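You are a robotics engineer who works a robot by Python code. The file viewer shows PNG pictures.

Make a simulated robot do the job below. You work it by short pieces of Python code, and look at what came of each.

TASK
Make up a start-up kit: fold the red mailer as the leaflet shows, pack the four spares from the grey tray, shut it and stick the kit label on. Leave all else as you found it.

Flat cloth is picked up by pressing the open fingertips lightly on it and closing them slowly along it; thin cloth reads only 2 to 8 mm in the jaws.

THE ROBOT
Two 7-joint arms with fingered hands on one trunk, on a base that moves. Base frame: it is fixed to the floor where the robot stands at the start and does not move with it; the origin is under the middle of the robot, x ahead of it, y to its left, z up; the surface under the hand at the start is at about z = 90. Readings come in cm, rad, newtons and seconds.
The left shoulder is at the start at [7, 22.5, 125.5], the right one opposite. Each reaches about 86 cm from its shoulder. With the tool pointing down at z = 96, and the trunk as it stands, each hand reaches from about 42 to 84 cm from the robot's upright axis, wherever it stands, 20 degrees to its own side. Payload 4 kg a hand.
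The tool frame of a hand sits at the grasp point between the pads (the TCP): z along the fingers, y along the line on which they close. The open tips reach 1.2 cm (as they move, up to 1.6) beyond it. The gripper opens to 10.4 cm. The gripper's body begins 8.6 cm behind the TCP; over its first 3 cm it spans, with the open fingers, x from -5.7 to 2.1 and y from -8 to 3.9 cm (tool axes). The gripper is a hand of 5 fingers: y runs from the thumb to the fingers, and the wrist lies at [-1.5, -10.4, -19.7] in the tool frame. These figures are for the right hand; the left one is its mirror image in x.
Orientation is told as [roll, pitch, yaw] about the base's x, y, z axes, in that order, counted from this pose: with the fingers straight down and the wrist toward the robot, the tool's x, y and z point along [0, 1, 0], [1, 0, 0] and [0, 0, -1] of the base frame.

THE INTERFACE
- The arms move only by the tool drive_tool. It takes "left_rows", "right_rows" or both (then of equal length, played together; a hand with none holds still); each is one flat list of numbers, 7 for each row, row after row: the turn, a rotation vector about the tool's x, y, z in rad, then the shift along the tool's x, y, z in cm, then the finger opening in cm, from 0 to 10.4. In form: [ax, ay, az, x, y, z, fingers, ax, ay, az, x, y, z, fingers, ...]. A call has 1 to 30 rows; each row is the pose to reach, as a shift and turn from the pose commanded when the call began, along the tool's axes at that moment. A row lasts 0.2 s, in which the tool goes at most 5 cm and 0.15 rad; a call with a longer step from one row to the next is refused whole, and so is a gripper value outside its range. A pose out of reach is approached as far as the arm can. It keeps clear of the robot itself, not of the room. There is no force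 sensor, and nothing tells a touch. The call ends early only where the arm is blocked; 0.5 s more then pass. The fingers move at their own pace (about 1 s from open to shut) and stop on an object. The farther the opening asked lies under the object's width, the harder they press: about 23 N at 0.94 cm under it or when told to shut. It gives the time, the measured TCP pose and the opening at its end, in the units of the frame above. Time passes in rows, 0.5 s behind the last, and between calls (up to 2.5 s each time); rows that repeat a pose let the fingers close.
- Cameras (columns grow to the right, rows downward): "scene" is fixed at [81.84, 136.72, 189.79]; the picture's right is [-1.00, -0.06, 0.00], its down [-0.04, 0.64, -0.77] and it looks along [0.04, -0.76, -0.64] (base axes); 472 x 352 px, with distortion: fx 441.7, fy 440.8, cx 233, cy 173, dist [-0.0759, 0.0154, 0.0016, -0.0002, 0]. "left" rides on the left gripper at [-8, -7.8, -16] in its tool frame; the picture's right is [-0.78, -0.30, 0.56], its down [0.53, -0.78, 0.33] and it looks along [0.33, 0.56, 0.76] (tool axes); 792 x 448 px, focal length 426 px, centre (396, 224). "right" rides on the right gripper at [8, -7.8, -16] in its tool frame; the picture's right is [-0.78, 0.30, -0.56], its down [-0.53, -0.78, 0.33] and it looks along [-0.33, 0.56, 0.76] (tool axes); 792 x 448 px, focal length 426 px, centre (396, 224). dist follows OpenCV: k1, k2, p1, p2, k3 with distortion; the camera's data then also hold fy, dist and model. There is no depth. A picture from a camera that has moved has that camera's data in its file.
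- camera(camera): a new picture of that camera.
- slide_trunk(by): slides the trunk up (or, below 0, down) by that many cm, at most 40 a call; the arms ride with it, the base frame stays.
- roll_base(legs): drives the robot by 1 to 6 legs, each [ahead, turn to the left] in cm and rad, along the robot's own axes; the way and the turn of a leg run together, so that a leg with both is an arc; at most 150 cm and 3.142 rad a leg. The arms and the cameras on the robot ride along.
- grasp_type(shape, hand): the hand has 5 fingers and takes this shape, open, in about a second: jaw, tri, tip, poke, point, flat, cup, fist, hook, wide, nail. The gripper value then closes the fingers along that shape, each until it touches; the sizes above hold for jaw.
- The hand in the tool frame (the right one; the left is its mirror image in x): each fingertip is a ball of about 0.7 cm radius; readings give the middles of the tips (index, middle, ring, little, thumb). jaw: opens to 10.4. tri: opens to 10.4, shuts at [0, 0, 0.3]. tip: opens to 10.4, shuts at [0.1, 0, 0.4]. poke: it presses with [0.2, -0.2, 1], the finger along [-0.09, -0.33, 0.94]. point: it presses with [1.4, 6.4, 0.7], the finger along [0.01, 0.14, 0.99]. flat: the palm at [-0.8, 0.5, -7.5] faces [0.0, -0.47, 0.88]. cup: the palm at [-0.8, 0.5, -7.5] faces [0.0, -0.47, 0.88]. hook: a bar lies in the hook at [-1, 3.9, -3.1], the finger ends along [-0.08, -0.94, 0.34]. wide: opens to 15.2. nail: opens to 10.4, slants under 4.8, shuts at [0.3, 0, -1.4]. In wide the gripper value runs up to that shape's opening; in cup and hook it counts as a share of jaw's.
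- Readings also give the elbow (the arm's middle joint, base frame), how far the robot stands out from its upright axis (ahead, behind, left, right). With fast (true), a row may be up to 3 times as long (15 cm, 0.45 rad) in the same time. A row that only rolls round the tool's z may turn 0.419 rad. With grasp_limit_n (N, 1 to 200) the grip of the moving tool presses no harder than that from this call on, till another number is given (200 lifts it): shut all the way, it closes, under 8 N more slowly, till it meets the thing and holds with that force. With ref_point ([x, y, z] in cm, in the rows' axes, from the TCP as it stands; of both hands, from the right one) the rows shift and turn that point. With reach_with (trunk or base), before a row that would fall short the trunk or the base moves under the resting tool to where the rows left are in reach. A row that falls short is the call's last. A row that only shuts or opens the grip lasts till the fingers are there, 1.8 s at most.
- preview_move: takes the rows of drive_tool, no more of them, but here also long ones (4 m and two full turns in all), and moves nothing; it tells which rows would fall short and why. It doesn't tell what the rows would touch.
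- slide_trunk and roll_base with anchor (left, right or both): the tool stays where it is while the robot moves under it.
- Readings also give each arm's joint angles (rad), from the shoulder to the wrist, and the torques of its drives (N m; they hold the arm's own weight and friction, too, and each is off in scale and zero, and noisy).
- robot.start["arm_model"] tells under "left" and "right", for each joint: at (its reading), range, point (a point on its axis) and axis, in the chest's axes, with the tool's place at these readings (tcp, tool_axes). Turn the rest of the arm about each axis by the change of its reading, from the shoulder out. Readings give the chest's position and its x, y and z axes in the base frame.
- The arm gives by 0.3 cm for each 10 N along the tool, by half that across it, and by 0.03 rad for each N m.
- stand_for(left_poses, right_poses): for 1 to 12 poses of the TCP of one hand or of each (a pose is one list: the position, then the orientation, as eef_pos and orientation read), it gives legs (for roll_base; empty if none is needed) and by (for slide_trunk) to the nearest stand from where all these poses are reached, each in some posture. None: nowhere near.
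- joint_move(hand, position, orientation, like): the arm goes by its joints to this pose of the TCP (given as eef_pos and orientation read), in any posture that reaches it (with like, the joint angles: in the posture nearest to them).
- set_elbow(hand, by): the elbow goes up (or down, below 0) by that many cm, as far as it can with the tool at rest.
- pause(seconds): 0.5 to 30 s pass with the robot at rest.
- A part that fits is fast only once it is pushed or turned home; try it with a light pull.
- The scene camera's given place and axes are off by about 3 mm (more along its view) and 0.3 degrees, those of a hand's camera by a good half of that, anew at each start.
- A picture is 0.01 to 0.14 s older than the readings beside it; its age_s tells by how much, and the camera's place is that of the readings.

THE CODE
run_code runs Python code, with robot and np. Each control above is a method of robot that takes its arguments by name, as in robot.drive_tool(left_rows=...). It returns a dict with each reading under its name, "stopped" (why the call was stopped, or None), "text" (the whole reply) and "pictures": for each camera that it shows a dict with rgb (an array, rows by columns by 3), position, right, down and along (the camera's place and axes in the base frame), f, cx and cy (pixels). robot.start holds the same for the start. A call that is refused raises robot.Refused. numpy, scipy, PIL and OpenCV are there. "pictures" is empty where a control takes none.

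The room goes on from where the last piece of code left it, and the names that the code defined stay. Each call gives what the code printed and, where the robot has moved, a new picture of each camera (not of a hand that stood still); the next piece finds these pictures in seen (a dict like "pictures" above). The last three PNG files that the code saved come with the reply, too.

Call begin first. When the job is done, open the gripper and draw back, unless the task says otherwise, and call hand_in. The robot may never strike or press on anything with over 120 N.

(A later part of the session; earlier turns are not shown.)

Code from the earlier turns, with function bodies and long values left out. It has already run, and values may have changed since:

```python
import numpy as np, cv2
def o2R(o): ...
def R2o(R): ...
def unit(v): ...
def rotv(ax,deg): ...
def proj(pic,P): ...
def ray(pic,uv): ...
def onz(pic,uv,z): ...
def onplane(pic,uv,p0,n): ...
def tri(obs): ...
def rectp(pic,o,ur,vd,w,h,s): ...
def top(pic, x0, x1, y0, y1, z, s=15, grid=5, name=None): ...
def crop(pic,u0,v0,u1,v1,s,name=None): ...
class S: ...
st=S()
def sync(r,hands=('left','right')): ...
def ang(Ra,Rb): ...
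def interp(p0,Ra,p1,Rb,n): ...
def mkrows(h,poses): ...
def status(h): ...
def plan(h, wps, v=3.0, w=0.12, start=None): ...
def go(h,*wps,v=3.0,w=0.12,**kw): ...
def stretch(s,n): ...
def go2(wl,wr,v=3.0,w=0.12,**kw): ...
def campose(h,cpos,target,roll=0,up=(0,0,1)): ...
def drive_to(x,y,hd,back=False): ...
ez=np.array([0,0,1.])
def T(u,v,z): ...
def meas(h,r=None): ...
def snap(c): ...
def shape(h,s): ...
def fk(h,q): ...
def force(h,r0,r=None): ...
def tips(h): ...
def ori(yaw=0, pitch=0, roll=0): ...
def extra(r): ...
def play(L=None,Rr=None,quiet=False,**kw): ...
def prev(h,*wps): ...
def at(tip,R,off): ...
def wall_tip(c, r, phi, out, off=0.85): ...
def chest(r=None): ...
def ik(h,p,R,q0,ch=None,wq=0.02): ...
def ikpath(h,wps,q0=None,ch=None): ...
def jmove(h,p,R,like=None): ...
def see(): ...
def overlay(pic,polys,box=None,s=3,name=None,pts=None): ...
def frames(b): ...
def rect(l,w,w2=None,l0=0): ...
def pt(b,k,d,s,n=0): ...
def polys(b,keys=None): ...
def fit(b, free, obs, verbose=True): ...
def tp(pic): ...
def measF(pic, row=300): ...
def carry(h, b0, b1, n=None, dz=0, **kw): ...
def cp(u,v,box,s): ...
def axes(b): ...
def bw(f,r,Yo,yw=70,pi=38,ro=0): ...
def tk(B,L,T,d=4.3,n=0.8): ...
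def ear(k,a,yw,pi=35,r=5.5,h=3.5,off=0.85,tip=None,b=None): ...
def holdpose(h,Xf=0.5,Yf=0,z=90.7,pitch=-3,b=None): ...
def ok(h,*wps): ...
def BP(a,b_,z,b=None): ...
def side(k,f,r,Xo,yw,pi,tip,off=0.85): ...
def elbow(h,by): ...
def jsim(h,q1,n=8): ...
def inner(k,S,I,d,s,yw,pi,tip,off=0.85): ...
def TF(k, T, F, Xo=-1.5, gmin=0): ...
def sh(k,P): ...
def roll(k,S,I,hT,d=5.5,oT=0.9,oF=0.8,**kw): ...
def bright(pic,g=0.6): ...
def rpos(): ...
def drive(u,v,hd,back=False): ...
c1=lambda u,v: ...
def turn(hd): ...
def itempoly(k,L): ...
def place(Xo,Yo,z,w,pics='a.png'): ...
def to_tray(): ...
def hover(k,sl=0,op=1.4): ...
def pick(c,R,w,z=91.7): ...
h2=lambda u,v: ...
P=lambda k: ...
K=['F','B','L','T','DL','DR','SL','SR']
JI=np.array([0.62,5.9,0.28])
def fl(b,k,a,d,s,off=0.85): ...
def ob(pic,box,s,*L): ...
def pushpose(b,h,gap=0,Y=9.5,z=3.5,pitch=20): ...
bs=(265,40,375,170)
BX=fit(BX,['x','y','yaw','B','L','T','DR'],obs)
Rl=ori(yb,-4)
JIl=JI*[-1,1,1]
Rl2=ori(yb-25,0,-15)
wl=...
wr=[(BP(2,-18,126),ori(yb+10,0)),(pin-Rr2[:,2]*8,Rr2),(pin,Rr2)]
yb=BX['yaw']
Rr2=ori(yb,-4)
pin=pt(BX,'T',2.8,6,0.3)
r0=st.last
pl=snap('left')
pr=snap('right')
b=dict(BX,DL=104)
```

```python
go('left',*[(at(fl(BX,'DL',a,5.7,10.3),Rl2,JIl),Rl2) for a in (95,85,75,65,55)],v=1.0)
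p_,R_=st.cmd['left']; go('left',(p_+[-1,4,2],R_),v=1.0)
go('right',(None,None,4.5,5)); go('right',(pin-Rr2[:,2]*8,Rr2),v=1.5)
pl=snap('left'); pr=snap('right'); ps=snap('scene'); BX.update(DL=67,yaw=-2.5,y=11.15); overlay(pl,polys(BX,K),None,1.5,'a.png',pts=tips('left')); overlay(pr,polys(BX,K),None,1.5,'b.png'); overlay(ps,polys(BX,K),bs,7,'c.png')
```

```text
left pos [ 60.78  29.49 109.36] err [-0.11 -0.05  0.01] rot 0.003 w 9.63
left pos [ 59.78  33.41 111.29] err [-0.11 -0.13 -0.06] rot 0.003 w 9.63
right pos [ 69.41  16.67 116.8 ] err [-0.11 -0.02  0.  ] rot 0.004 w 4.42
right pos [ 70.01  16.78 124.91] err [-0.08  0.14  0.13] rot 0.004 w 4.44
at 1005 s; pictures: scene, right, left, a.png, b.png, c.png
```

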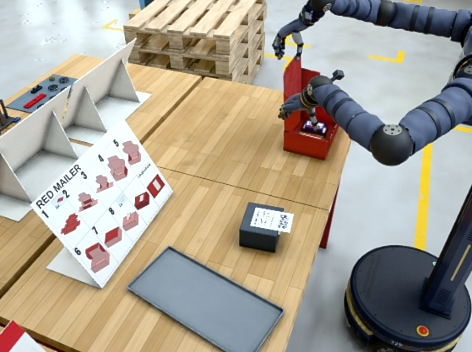

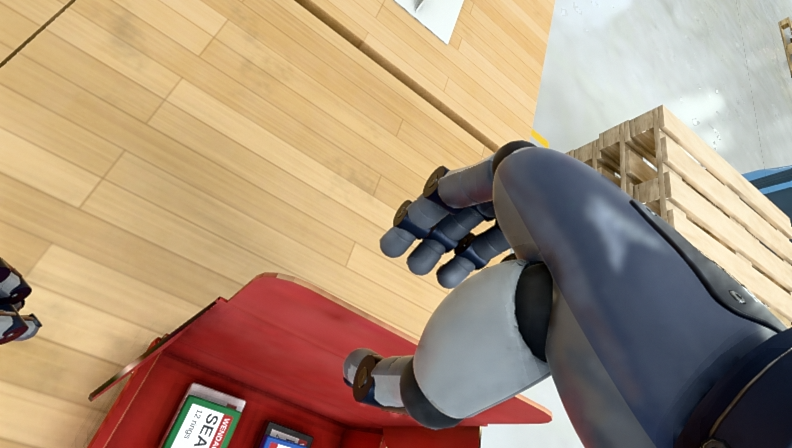

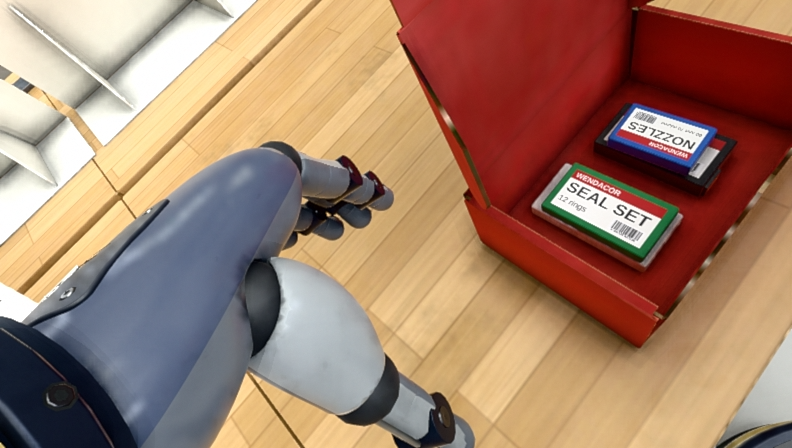

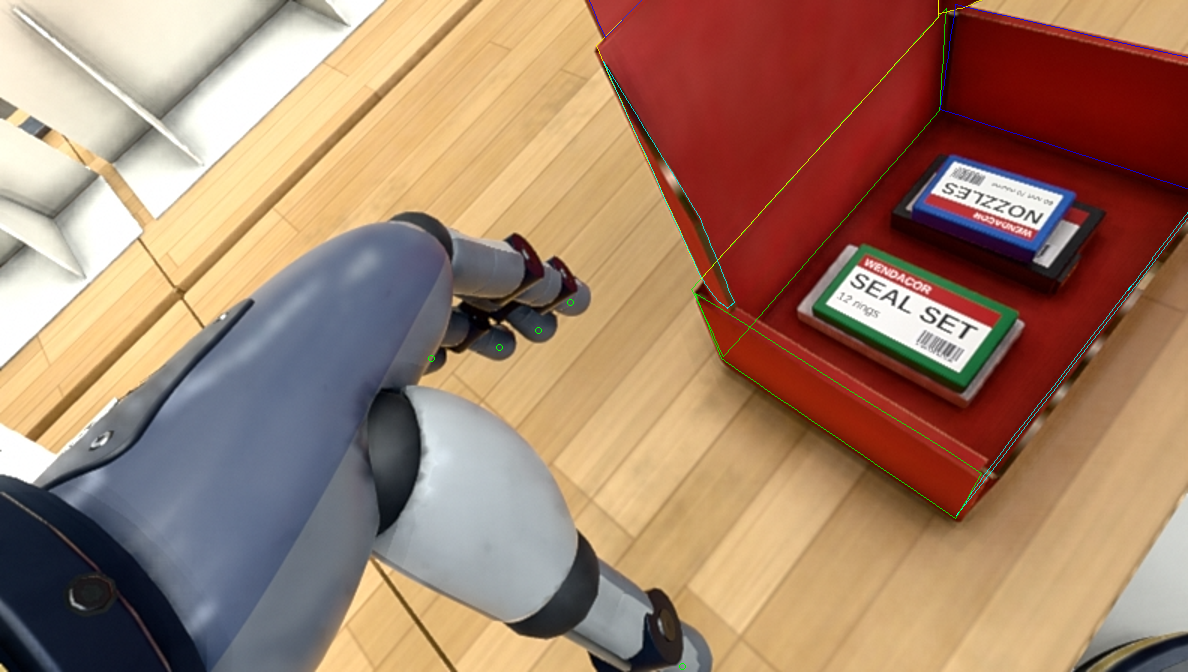

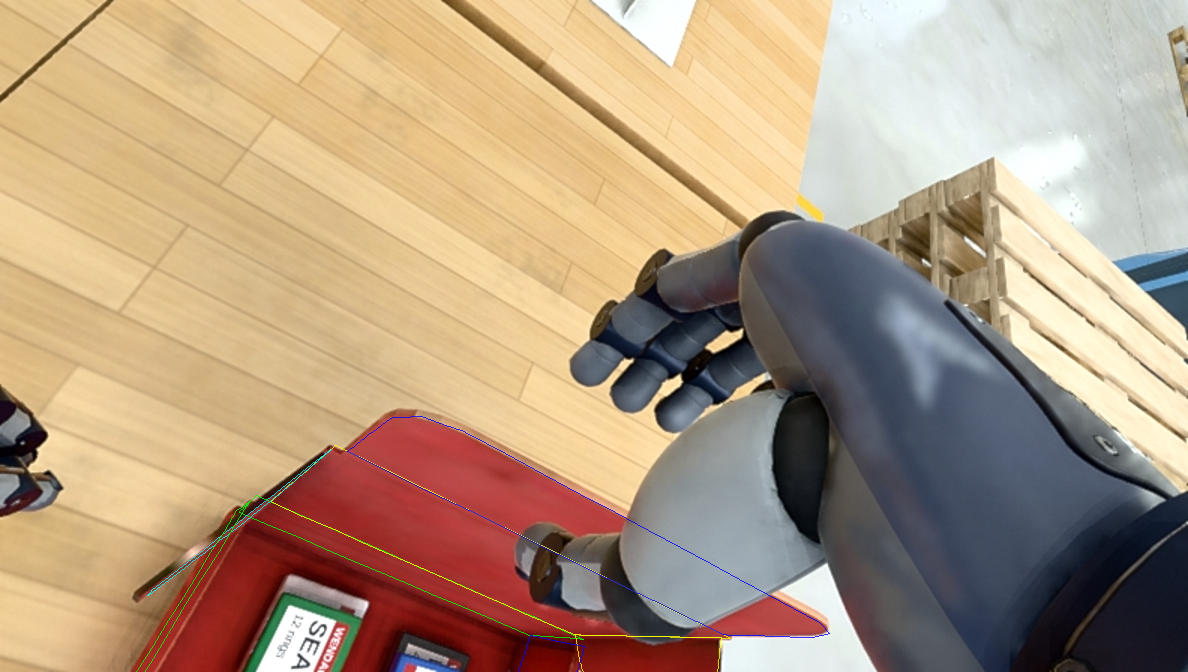

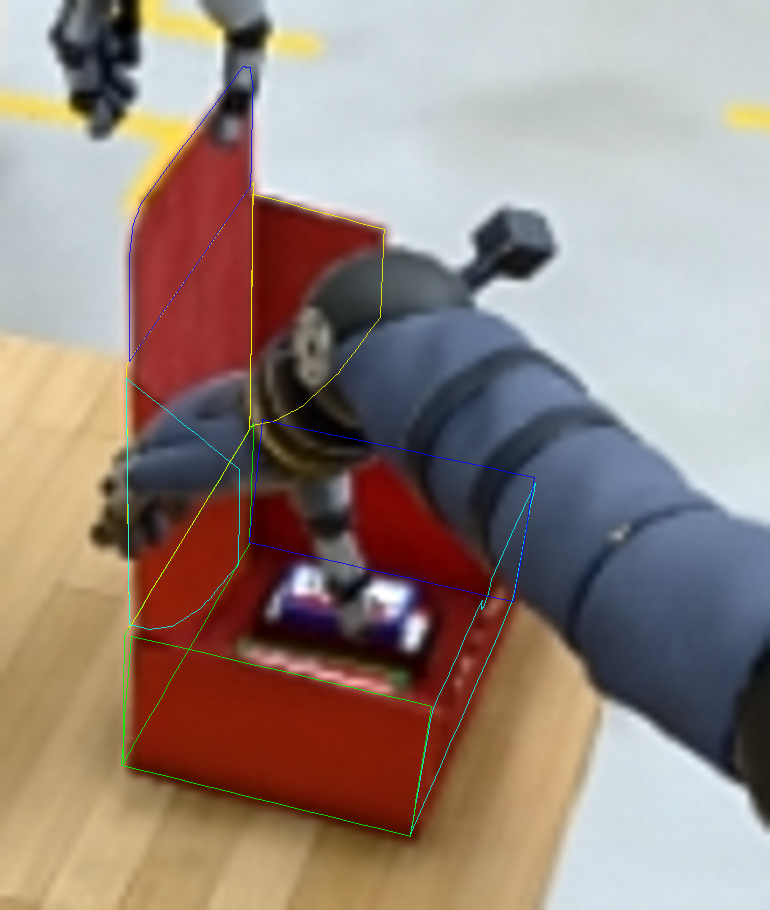

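```python
BX.update(yaw=-2.3,DL=66); yb=BX['yaw']
Rh=ori(yb-90,0); ph=BP(-4.8,11.75+0.25,97.2)
wl=[(BP(-5,22,112),ori(yb-60,0)),(ph+ez*6,Rh),(ph,Rh)]
print(prev('left',*wl)); ikpath('left',wl)
def tuckpose(b,a,lead,d=4.5,Y=-1.0):
    c=dict(b,T=a); R=ori(b['yaw'],b['B']+b['L']-90+a+lead); return at(pt(c,'T',d,Y,0),R,[0,0.15,0.25]),R
seq=[(0,0),(3,15),(10,24),(20,25),(30,20),(45,11),(60,2),(75,-7),(90,-16),(105,-24)]
wr=[tuckpose(BX,a,l) for a,l in seq]
print(prev('right',*wr)); ikpath('right',wr)
o_,X_,Y_=axes(BX)
for p_,R_ in wr[-3:]: print([np.round([(p_+R_@v-o_)@X_,(p_+R_@v-o_)@Y_,(p_+R_@v)[2]],1) for v in ([-1.5,-10.4,-19.7],[8,-7.8,-16])])
```

```text
every row is in reach
[ 1.26  1.12 -1.34  1.99  1.53 -0.94 -0.16] 0.0 0.0 elbow [ 32.  67. 132.]
[ 1.12  0.75 -1.35  1.69  1.65 -1.   -0.73] 0.0 0.0 elbow [ 39.  59. 125.]
[ 1.    0.7  -1.34  1.6   1.6  -0.94 -0.82] 0.0 0.0 elbow [ 38.  58. 122.]
every row is in reach
[ 1.53  0.3  -1.4   1.35  1.02 -1.4   1.  ] 0.0 0.0 elbow [ 41. -15. 135.]
[ 1.49  0.4  -1.49  1.65  0.67 -1.31  1.27] 0.0 0.0 elbow [ 40. -19. 134.]
[ 1.39  0.45 -1.53  1.82  0.26 -1.33  1.46] 0.0 0.0 elbow [ 39. -20. 131.]
[ 1.26  0.47 -1.51  1.9  -0.06 -1.37  1.51] 0.0 0.0 elbow [ 37. -20. 127.]
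[ 1.13  0.47 -1.44  1.92 -0.24 -1.37  1.48] 0.0 0.0 elbow [ 36. -20. 124.]
[ 0.98  0.47 -1.38  1.94 -0.47 -1.34  1.46] 0.0 0.0 elbow [ 34. -20. 120.]
[ 0.84  0.46 -1.32  1.92 -0.69 -1.28  1.48] 0.0 0.0 elbow [ 32. -20. 116.]
[ 0.73  0.44 -1.29  1.87 -0.91 -1.22  1.55] 0.0 0.0 elbow [ 29. -19. 114.]
[ 0.65  0.42 -1.27  1.8  -1.13 -1.17  1.65] 0.0 0.0 elbow [ 28. -18. 112.]
[ 0.59  0.39 -1.26  1.68 -1.36 -1.17  1.81] 0.0 0.0 elbow [ 27. -17. 111.]
[array([-17.1,  -2.5, 115. ]), array([-12.6,   7. , 115.7])]
[array([-17.2,  -2.5, 111.5]), array([-12.8,   7. , 112.6])]
[array([-16.6,  -2.5, 107.6]), array([-12.4,   7. , 109.3])]
at 1007 s; pictures: scene
```

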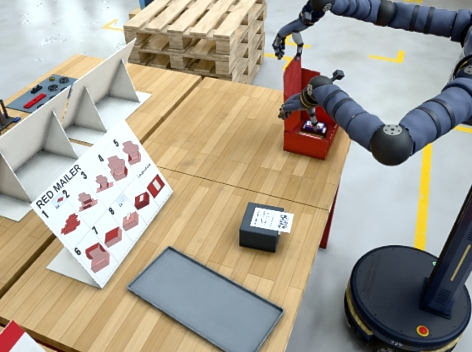

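```python
go('left',(wl[0][0],wl[0][1],4.0),(ph+ez*5,Rh),v=2)
p0,R0_=wr[0]; go('right',(p0-R0_[:,2]*5.5,R0_,4.0),v=1.5)
pl=snap('left'); pr=snap('right'); overlay(pl,polys(BX,K+['IL']),None,1.5,'a.png',pts=np.vstack([tips('left'),ph])); overlay(pr,polys(BX,K),None,1.5,'b.png',pts=[p0])
```

```text
left pos [ 55.26  23.36 102.02] err [ 0.06  0.03 -0.18] rot 0.003 w 3.80
right pos [ 69.82   9.82 124.22] err [-0.03  0.08  0.01] rot 0.006 w 4.02
at 1014 s; pictures: scene, right, left, a.png, b.png
```

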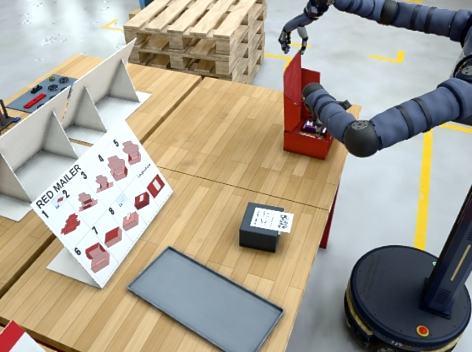

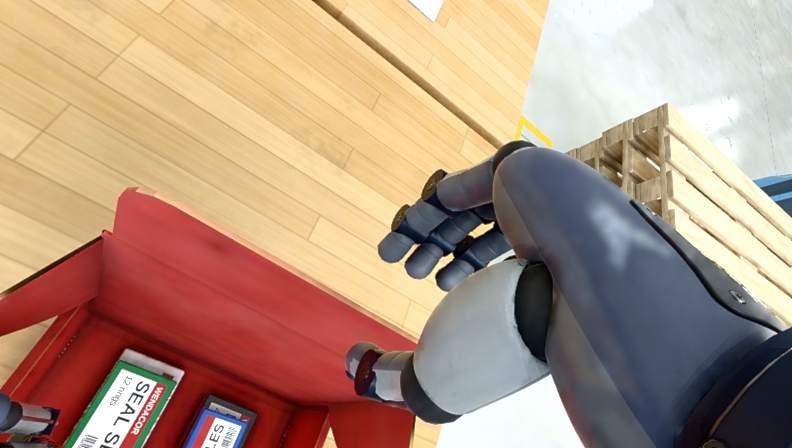

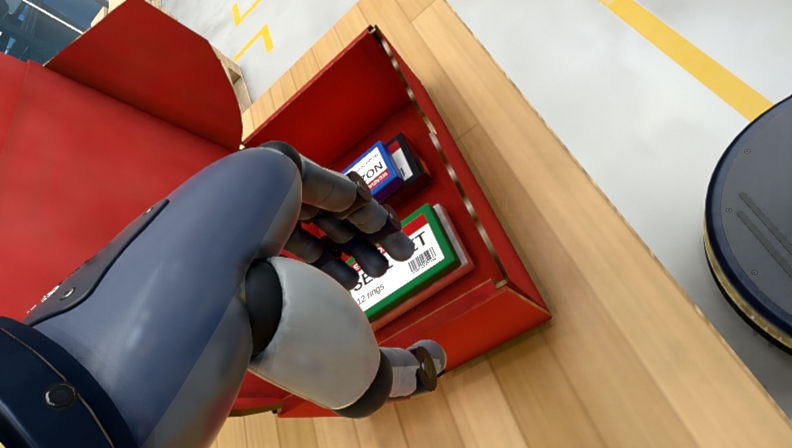

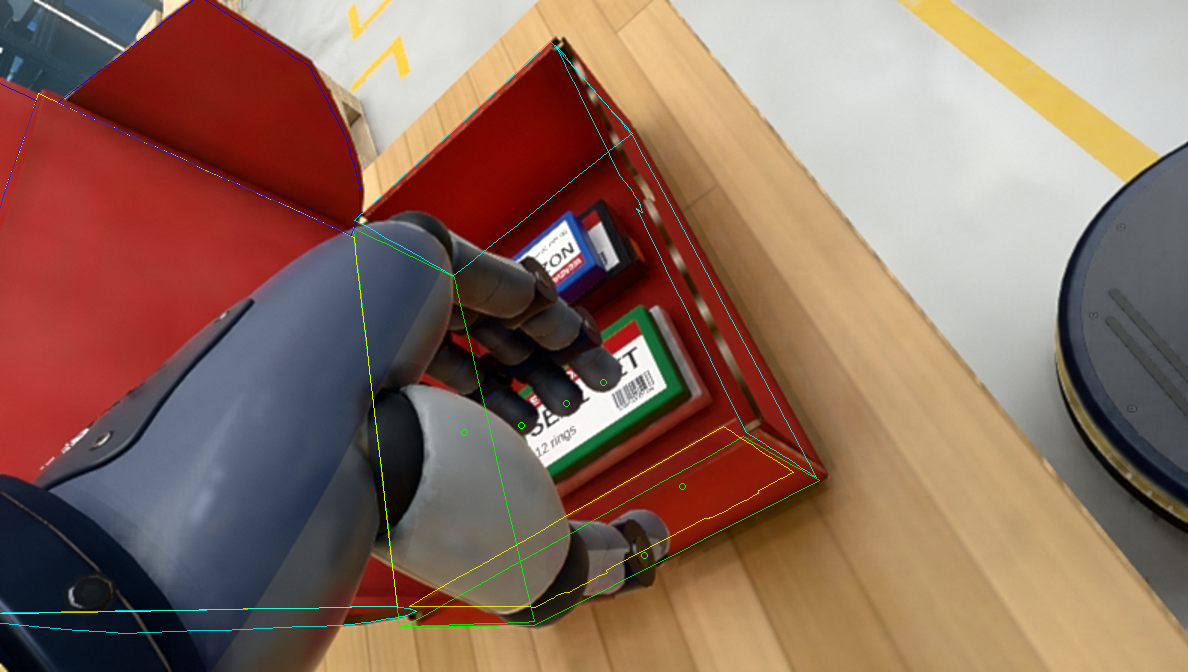

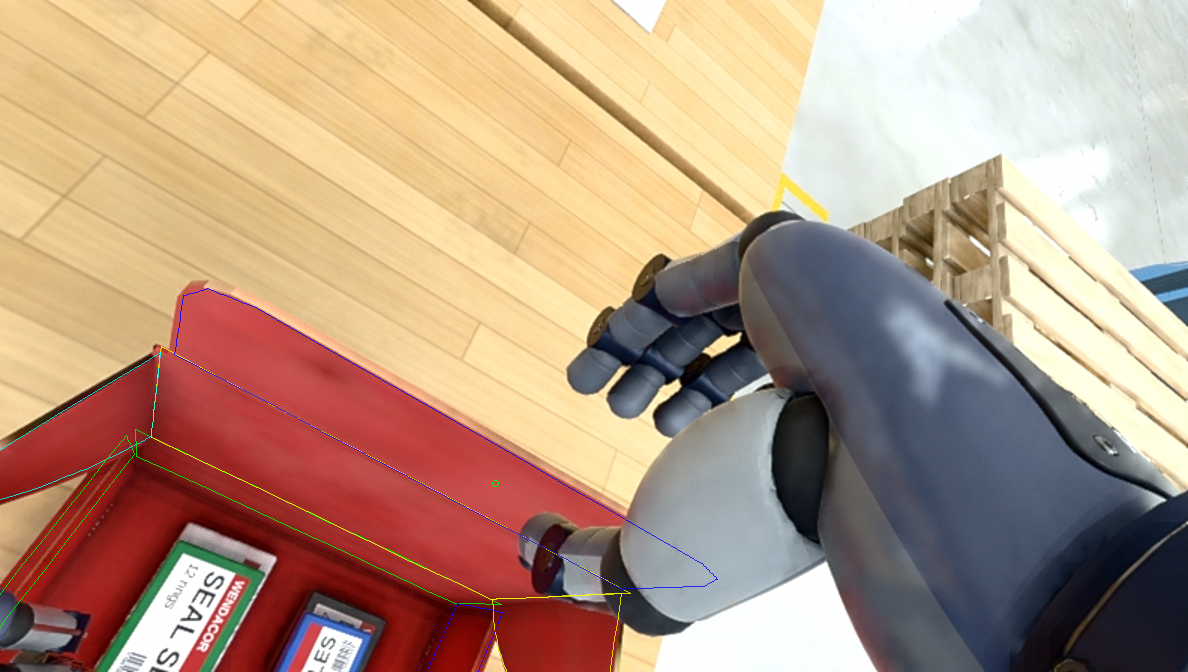

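```python
go('left',(ph,Rh),v=1.0)
go('left',(None,None,1.6,3),(None,None,0.0,6),grasp_limit_n=12); print(st.last['left_fingertips'])
go('right',(p0,R0_),v=1.0)
pl=snap('left'); pr=snap('right'); ps=snap('scene'); overlay(pl,polys(BX,K+['IL']),None,1.5,'a.png'); overlay(pr,polys(BX,K),None,1.5,'b.png',pts=[p0]); overlay(ps,polys(BX,K),bs,7,'c.png')
```

```text
left pos [55.35 23.53 97.09] err [ 0.14  0.2  -0.11] rot 0.004 w 3.80
left pos [55.34 23.53 97.14] err [ 0.13  0.2  -0.06] rot 0.003 w 0.94
[[-0.6, 1.04, 0.32], [1.11, 1.1, 0.3], [2.74, 1.05, 0.15], [4.26, 1.0, -1.21], [0.04, -1.02, 0.17]]
right pos [ 69.4    9.94 118.68] err [-0.    0.19 -0.05] rot 0.005 w 4.02
at 1021 s; pictures: scene, right, left, a.png, b.png, c.png
```

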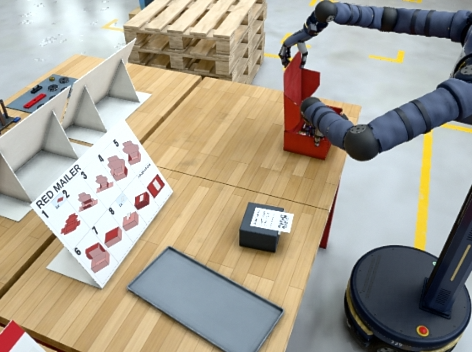

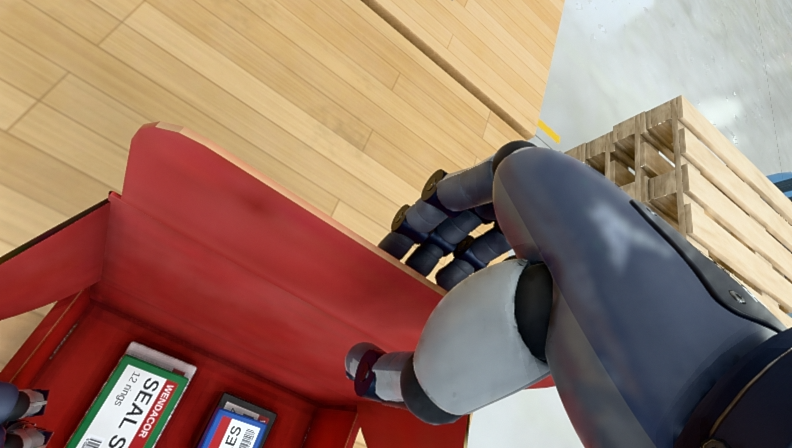

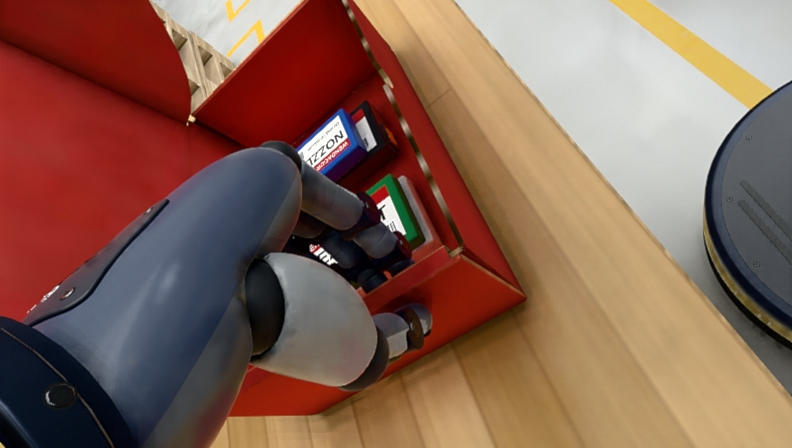

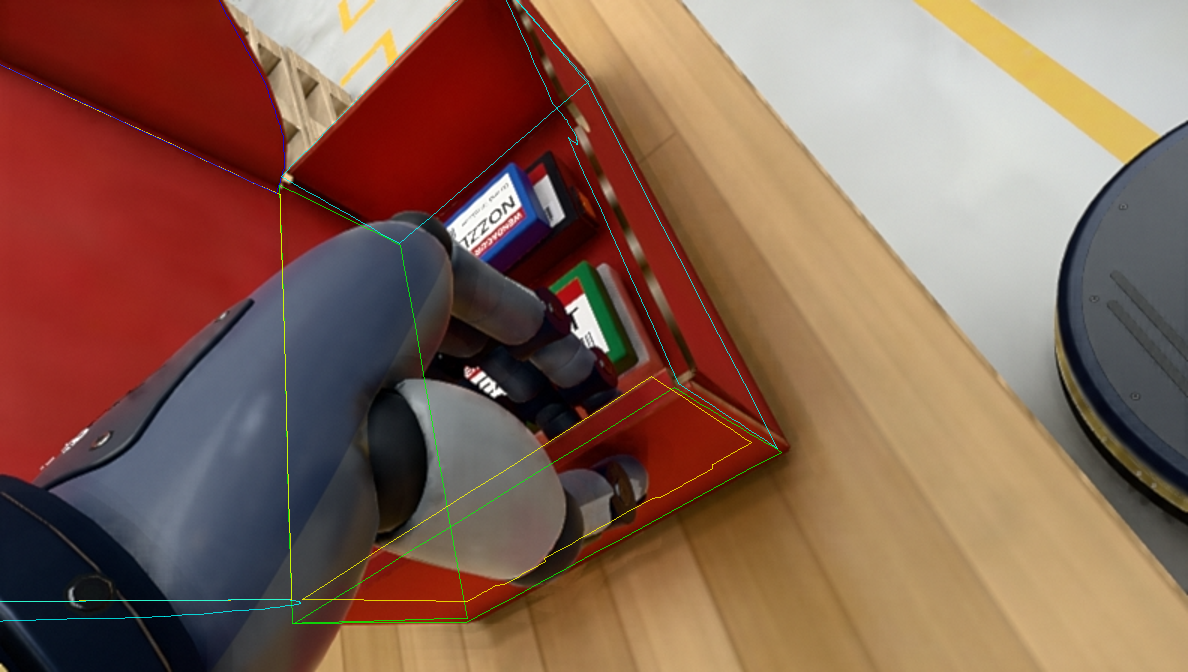

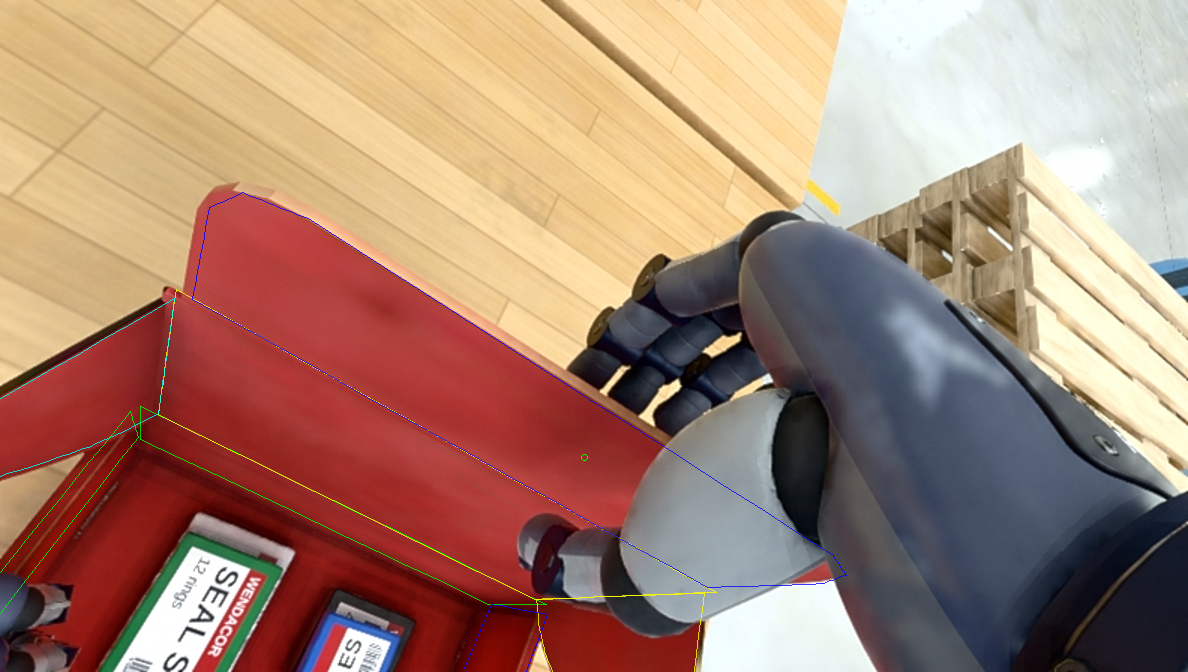

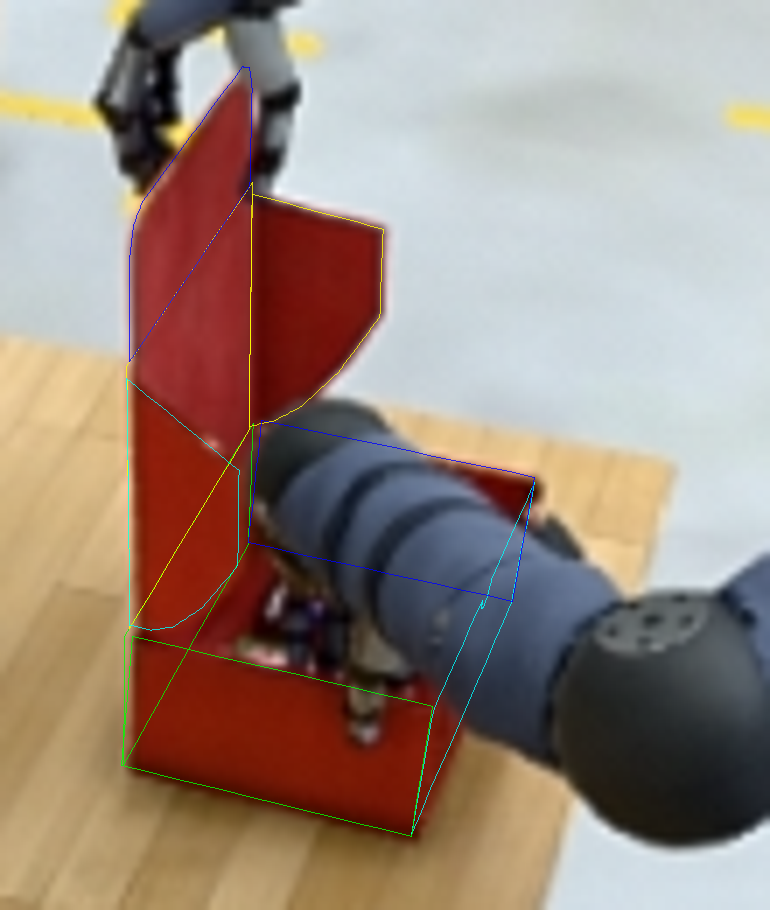

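```python
go('right',(None,None,1.5,3),(None,None,0.5,3),(None,None,0,3),grasp_limit_n=200)
r0=st.last
def leadf(a): return np.interp(a,[s_[0] for s_ in seq],[s_[1] for s_ in seq])
go('right',*[tuckpose(BX,a,leadf(a)) for a in (1,3,6,10,15,20,25,30)],v=0.6,w=0.06)
pl=snap('left'); pr=snap('right'); ps=snap('scene'); b=dict(BX,T=30); overlay(pr,polys(b,K),None,1.5,'b.png'); overlay(ps,polys(b,K),bs,7,'c.png'); print(np.round(force('right',r0),1),np.round(force('left',r0),1))
```

```text
right pos [ 69.42   9.76 118.67] err [ 0.01  0.01 -0.06] rot 0.004 w 0.37
right pos [ 66.68  10.01 118.29] err [-0.28  0.16  0.17] rot 0.016 w 0.44
[5.9 2.6 4.5] [2.8 1.  0.7]
at 1028 s; pictures: scene, right, b.png, c.png
```

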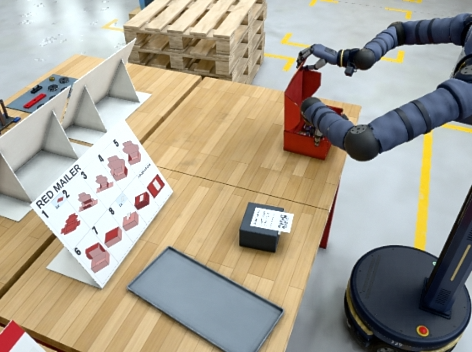

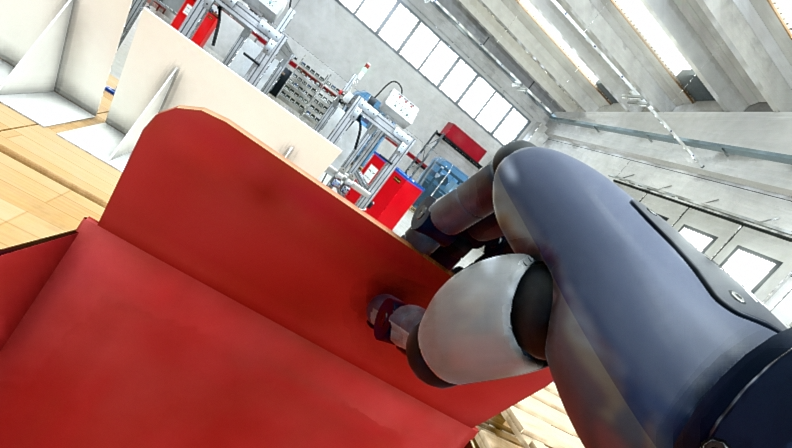

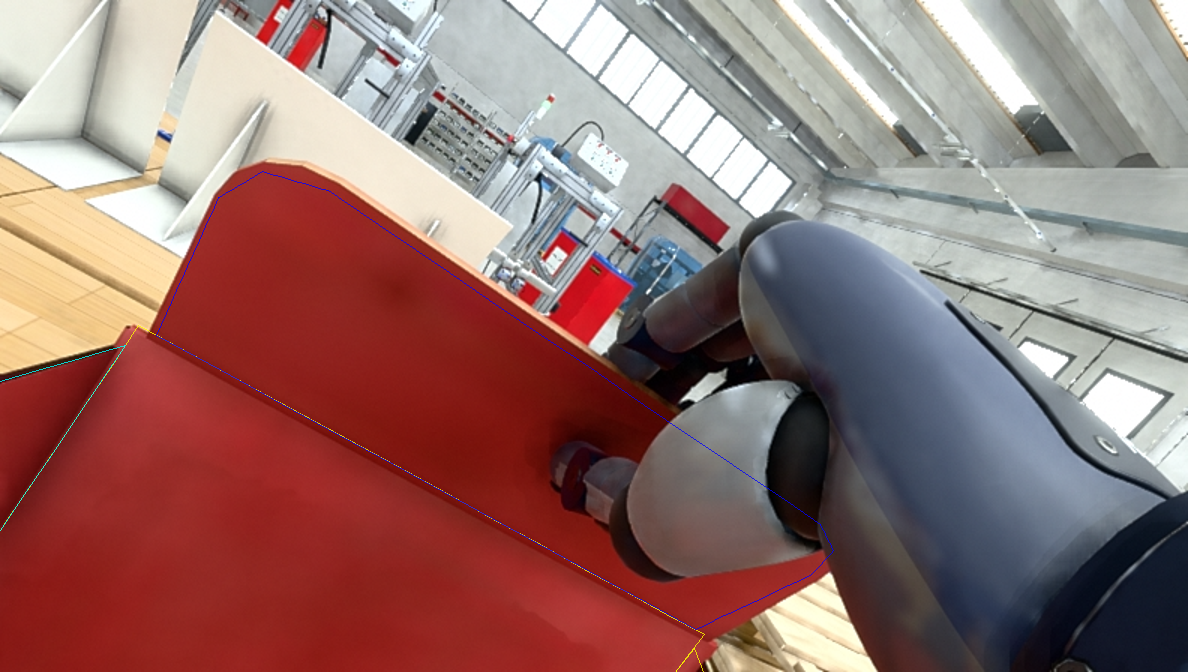

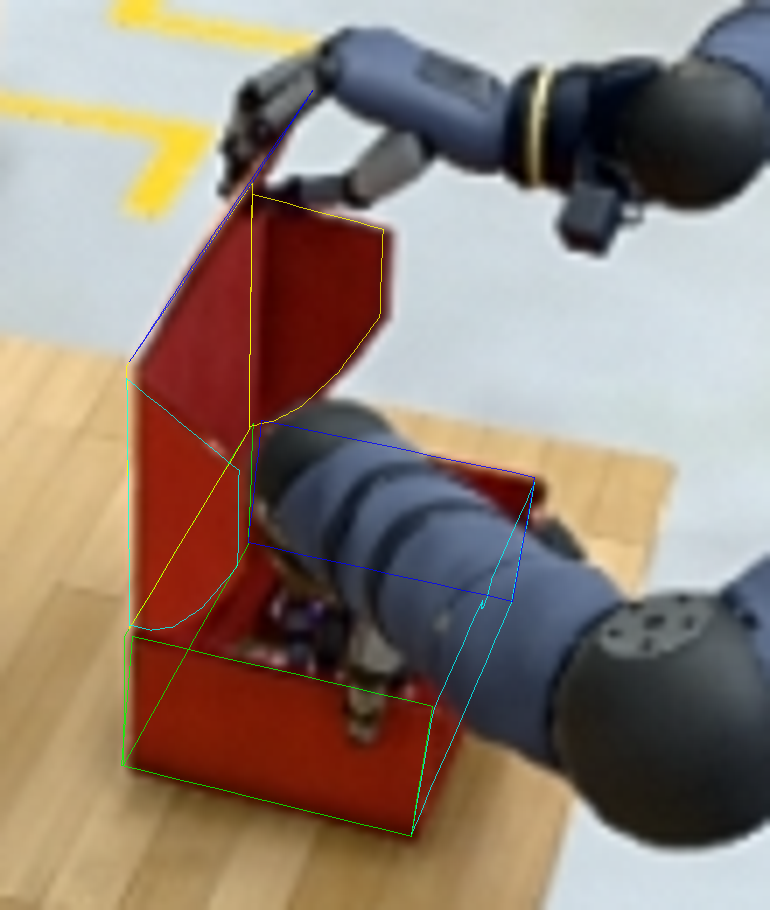

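```python
go('right',*[tuckpose(BX,a,leadf(a)) for a in range(35,76,5)],v=0.6,w=0.06)
pr=snap('right'); ps=snap('scene'); b=dict(BX,T=75); overlay(pr,polys(b,K),None,1.5,'b.png'); overlay(ps,polys(b,K),bs,7,'c.png'); print(np.round(force('right',r0),1),np.round(force('left',r0),1))
```

```text
right pos [ 64.46  10.07 115.94] err [-0.18  0.12  0.47] rot 0.015 w 0.44
[10.3  1.8  8.5] [ 3.1 -0.5 -0.5]
at 1030 s; pictures: scene, right, b.png, c.png
```

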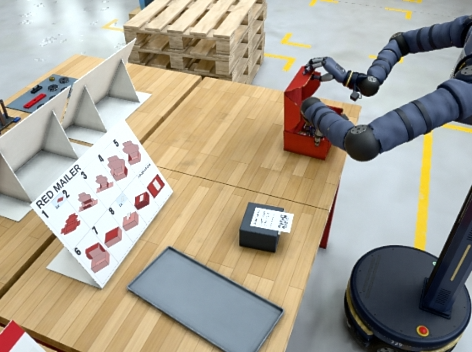

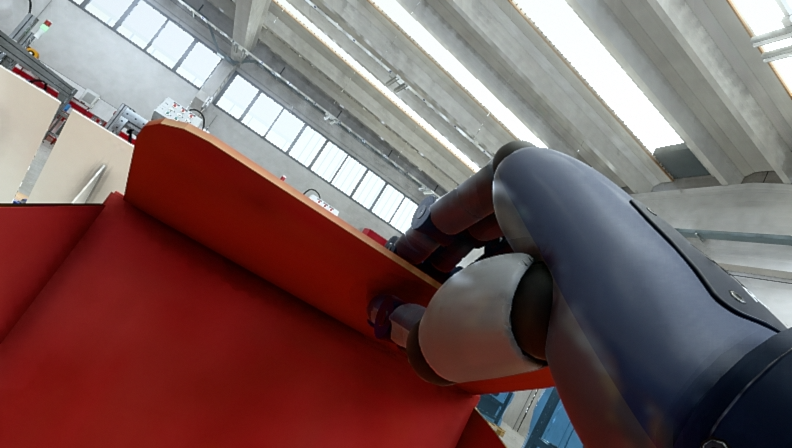

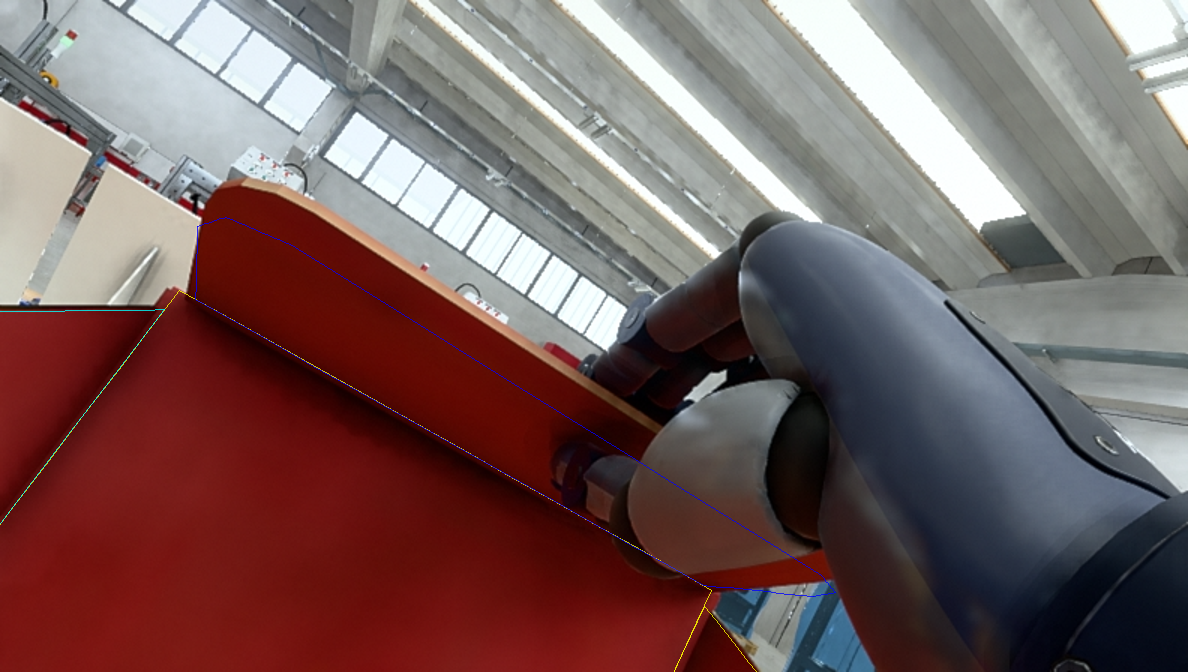

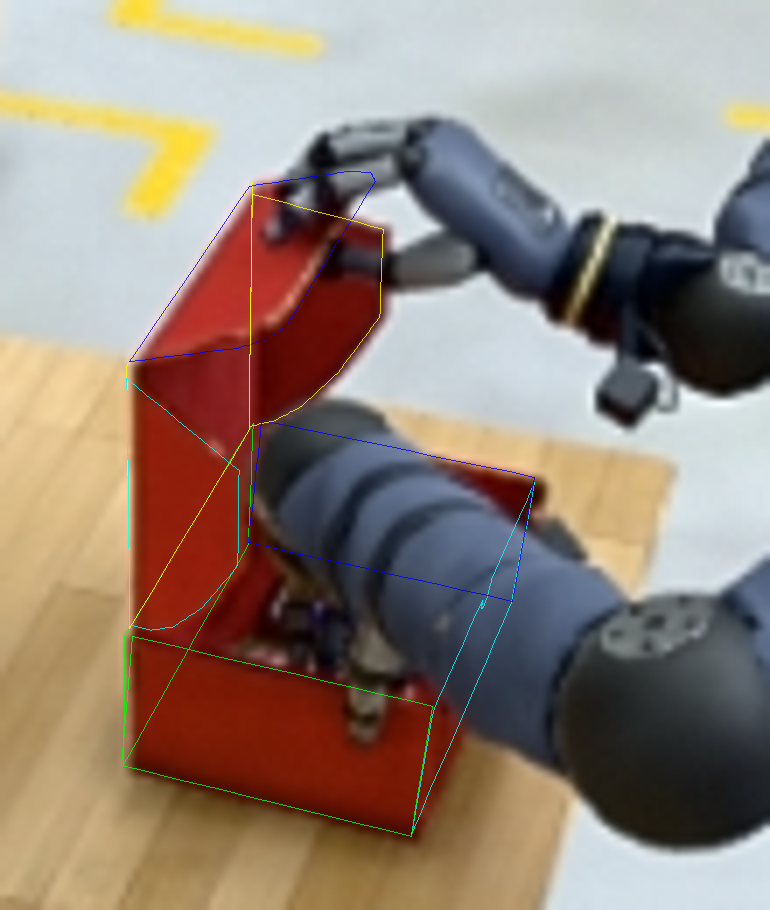

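```python
seq2=[(75,-7),(90,-14),(113,-21)]
lf2=lambda a:np.interp(a,[s_[0] for s_ in seq2],[s_[1] for s_ in seq2])
w_=[tuckpose(BX,a,lf2(a)) for a in (80,85,90,95,100,105,109,113)]
ok('right',*w_[::2],w_[-1]); p_,R_=w_[-1]; print([np.round([(p_+R_@v-o_)@X_,(p_+R_@v-o_)@Y_,(p_+R_@v)[2]],1) for v in ([-1.5,-10.4,-19.7],[8,-7.8,-16])])
go('right',*w_,v=0.6,w=0.06)
pr=snap('right'); ps=snap('scene'); b=dict(BX,T=102); overlay(pr,polys(b,K),None,1.5,'b.png'); overlay(ps,polys(b,K),bs,7,'c.png'); print(np.round(force('right',r0),1),np.round(force('left',r0),1))
```

```text
[array([-15. ,  -2.5, 102.9]), array([-11.2,   7. , 105.4])]
right pos [ 64.59   9.99 112.79] err [-0.06  0.05  0.36] rot 0.009 w 0.37
[11.6  0.9  9.3] [ 1.9 -1.  -0.6]
at 1033 s; pictures: scene, right, b.png, c.png
```

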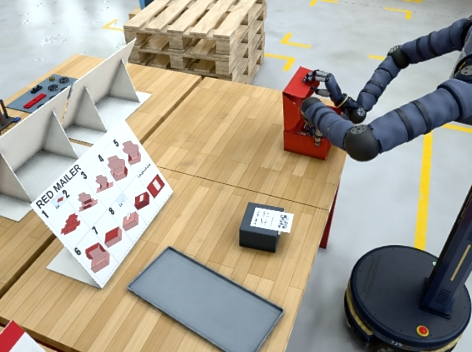

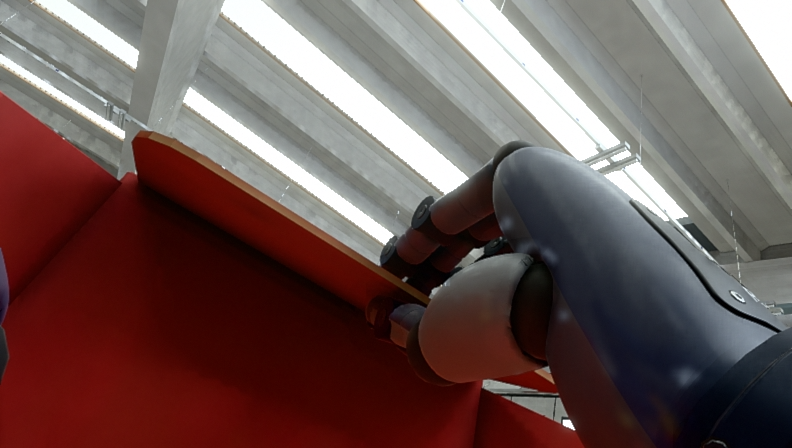

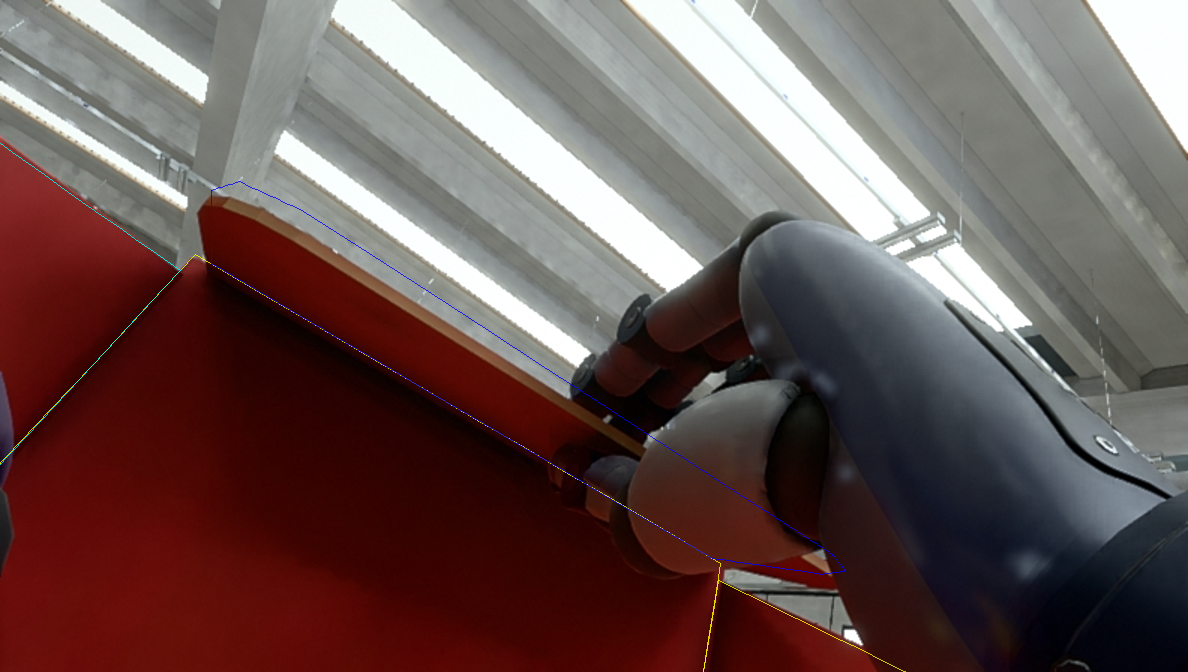

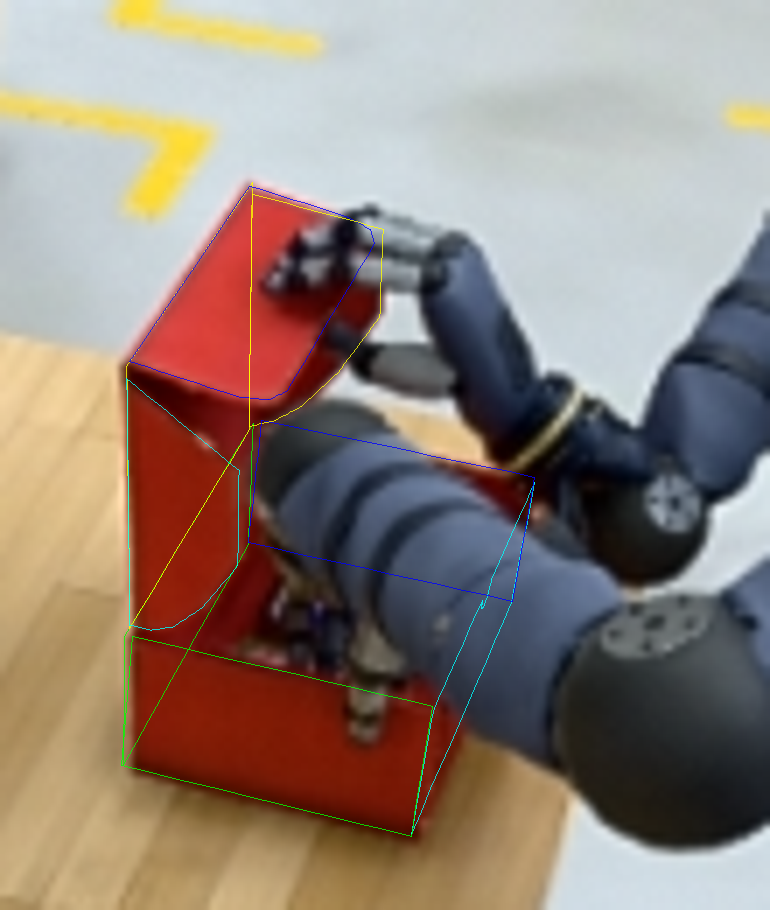

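```python
go('right',*[tuckpose(BX,a,lf2(a)) for a in (105,95,85,76)],v=1.2,w=0.1)
go('right',(None,None,5,5))
p_,R_=st.cmd['right']; go('right',(p_-R_[:,2]*7,R_),v=1.5)
pr=snap('right'); ps=snap('scene'); b=dict(BX,T=70); overlay(pr,polys(b,K),None,1.5,'b.png'); overlay(ps,polys(b,K),bs,7,'c.png')
```

```text
right pos [ 64.54   9.99 115.38] err [-0.08  0.05 -0.02] rot 0.006 w 0.37
right pos [ 64.54  10.14 115.31] err [-0.08  0.2  -0.09] rot 0.008 w 4.91
right pos [ 58.28  10.24 118.53] err [-0.06  0.05  0.05] rot 0.006 w 4.91
at 1038 s; pictures: scene, right, b.png, c.png
```

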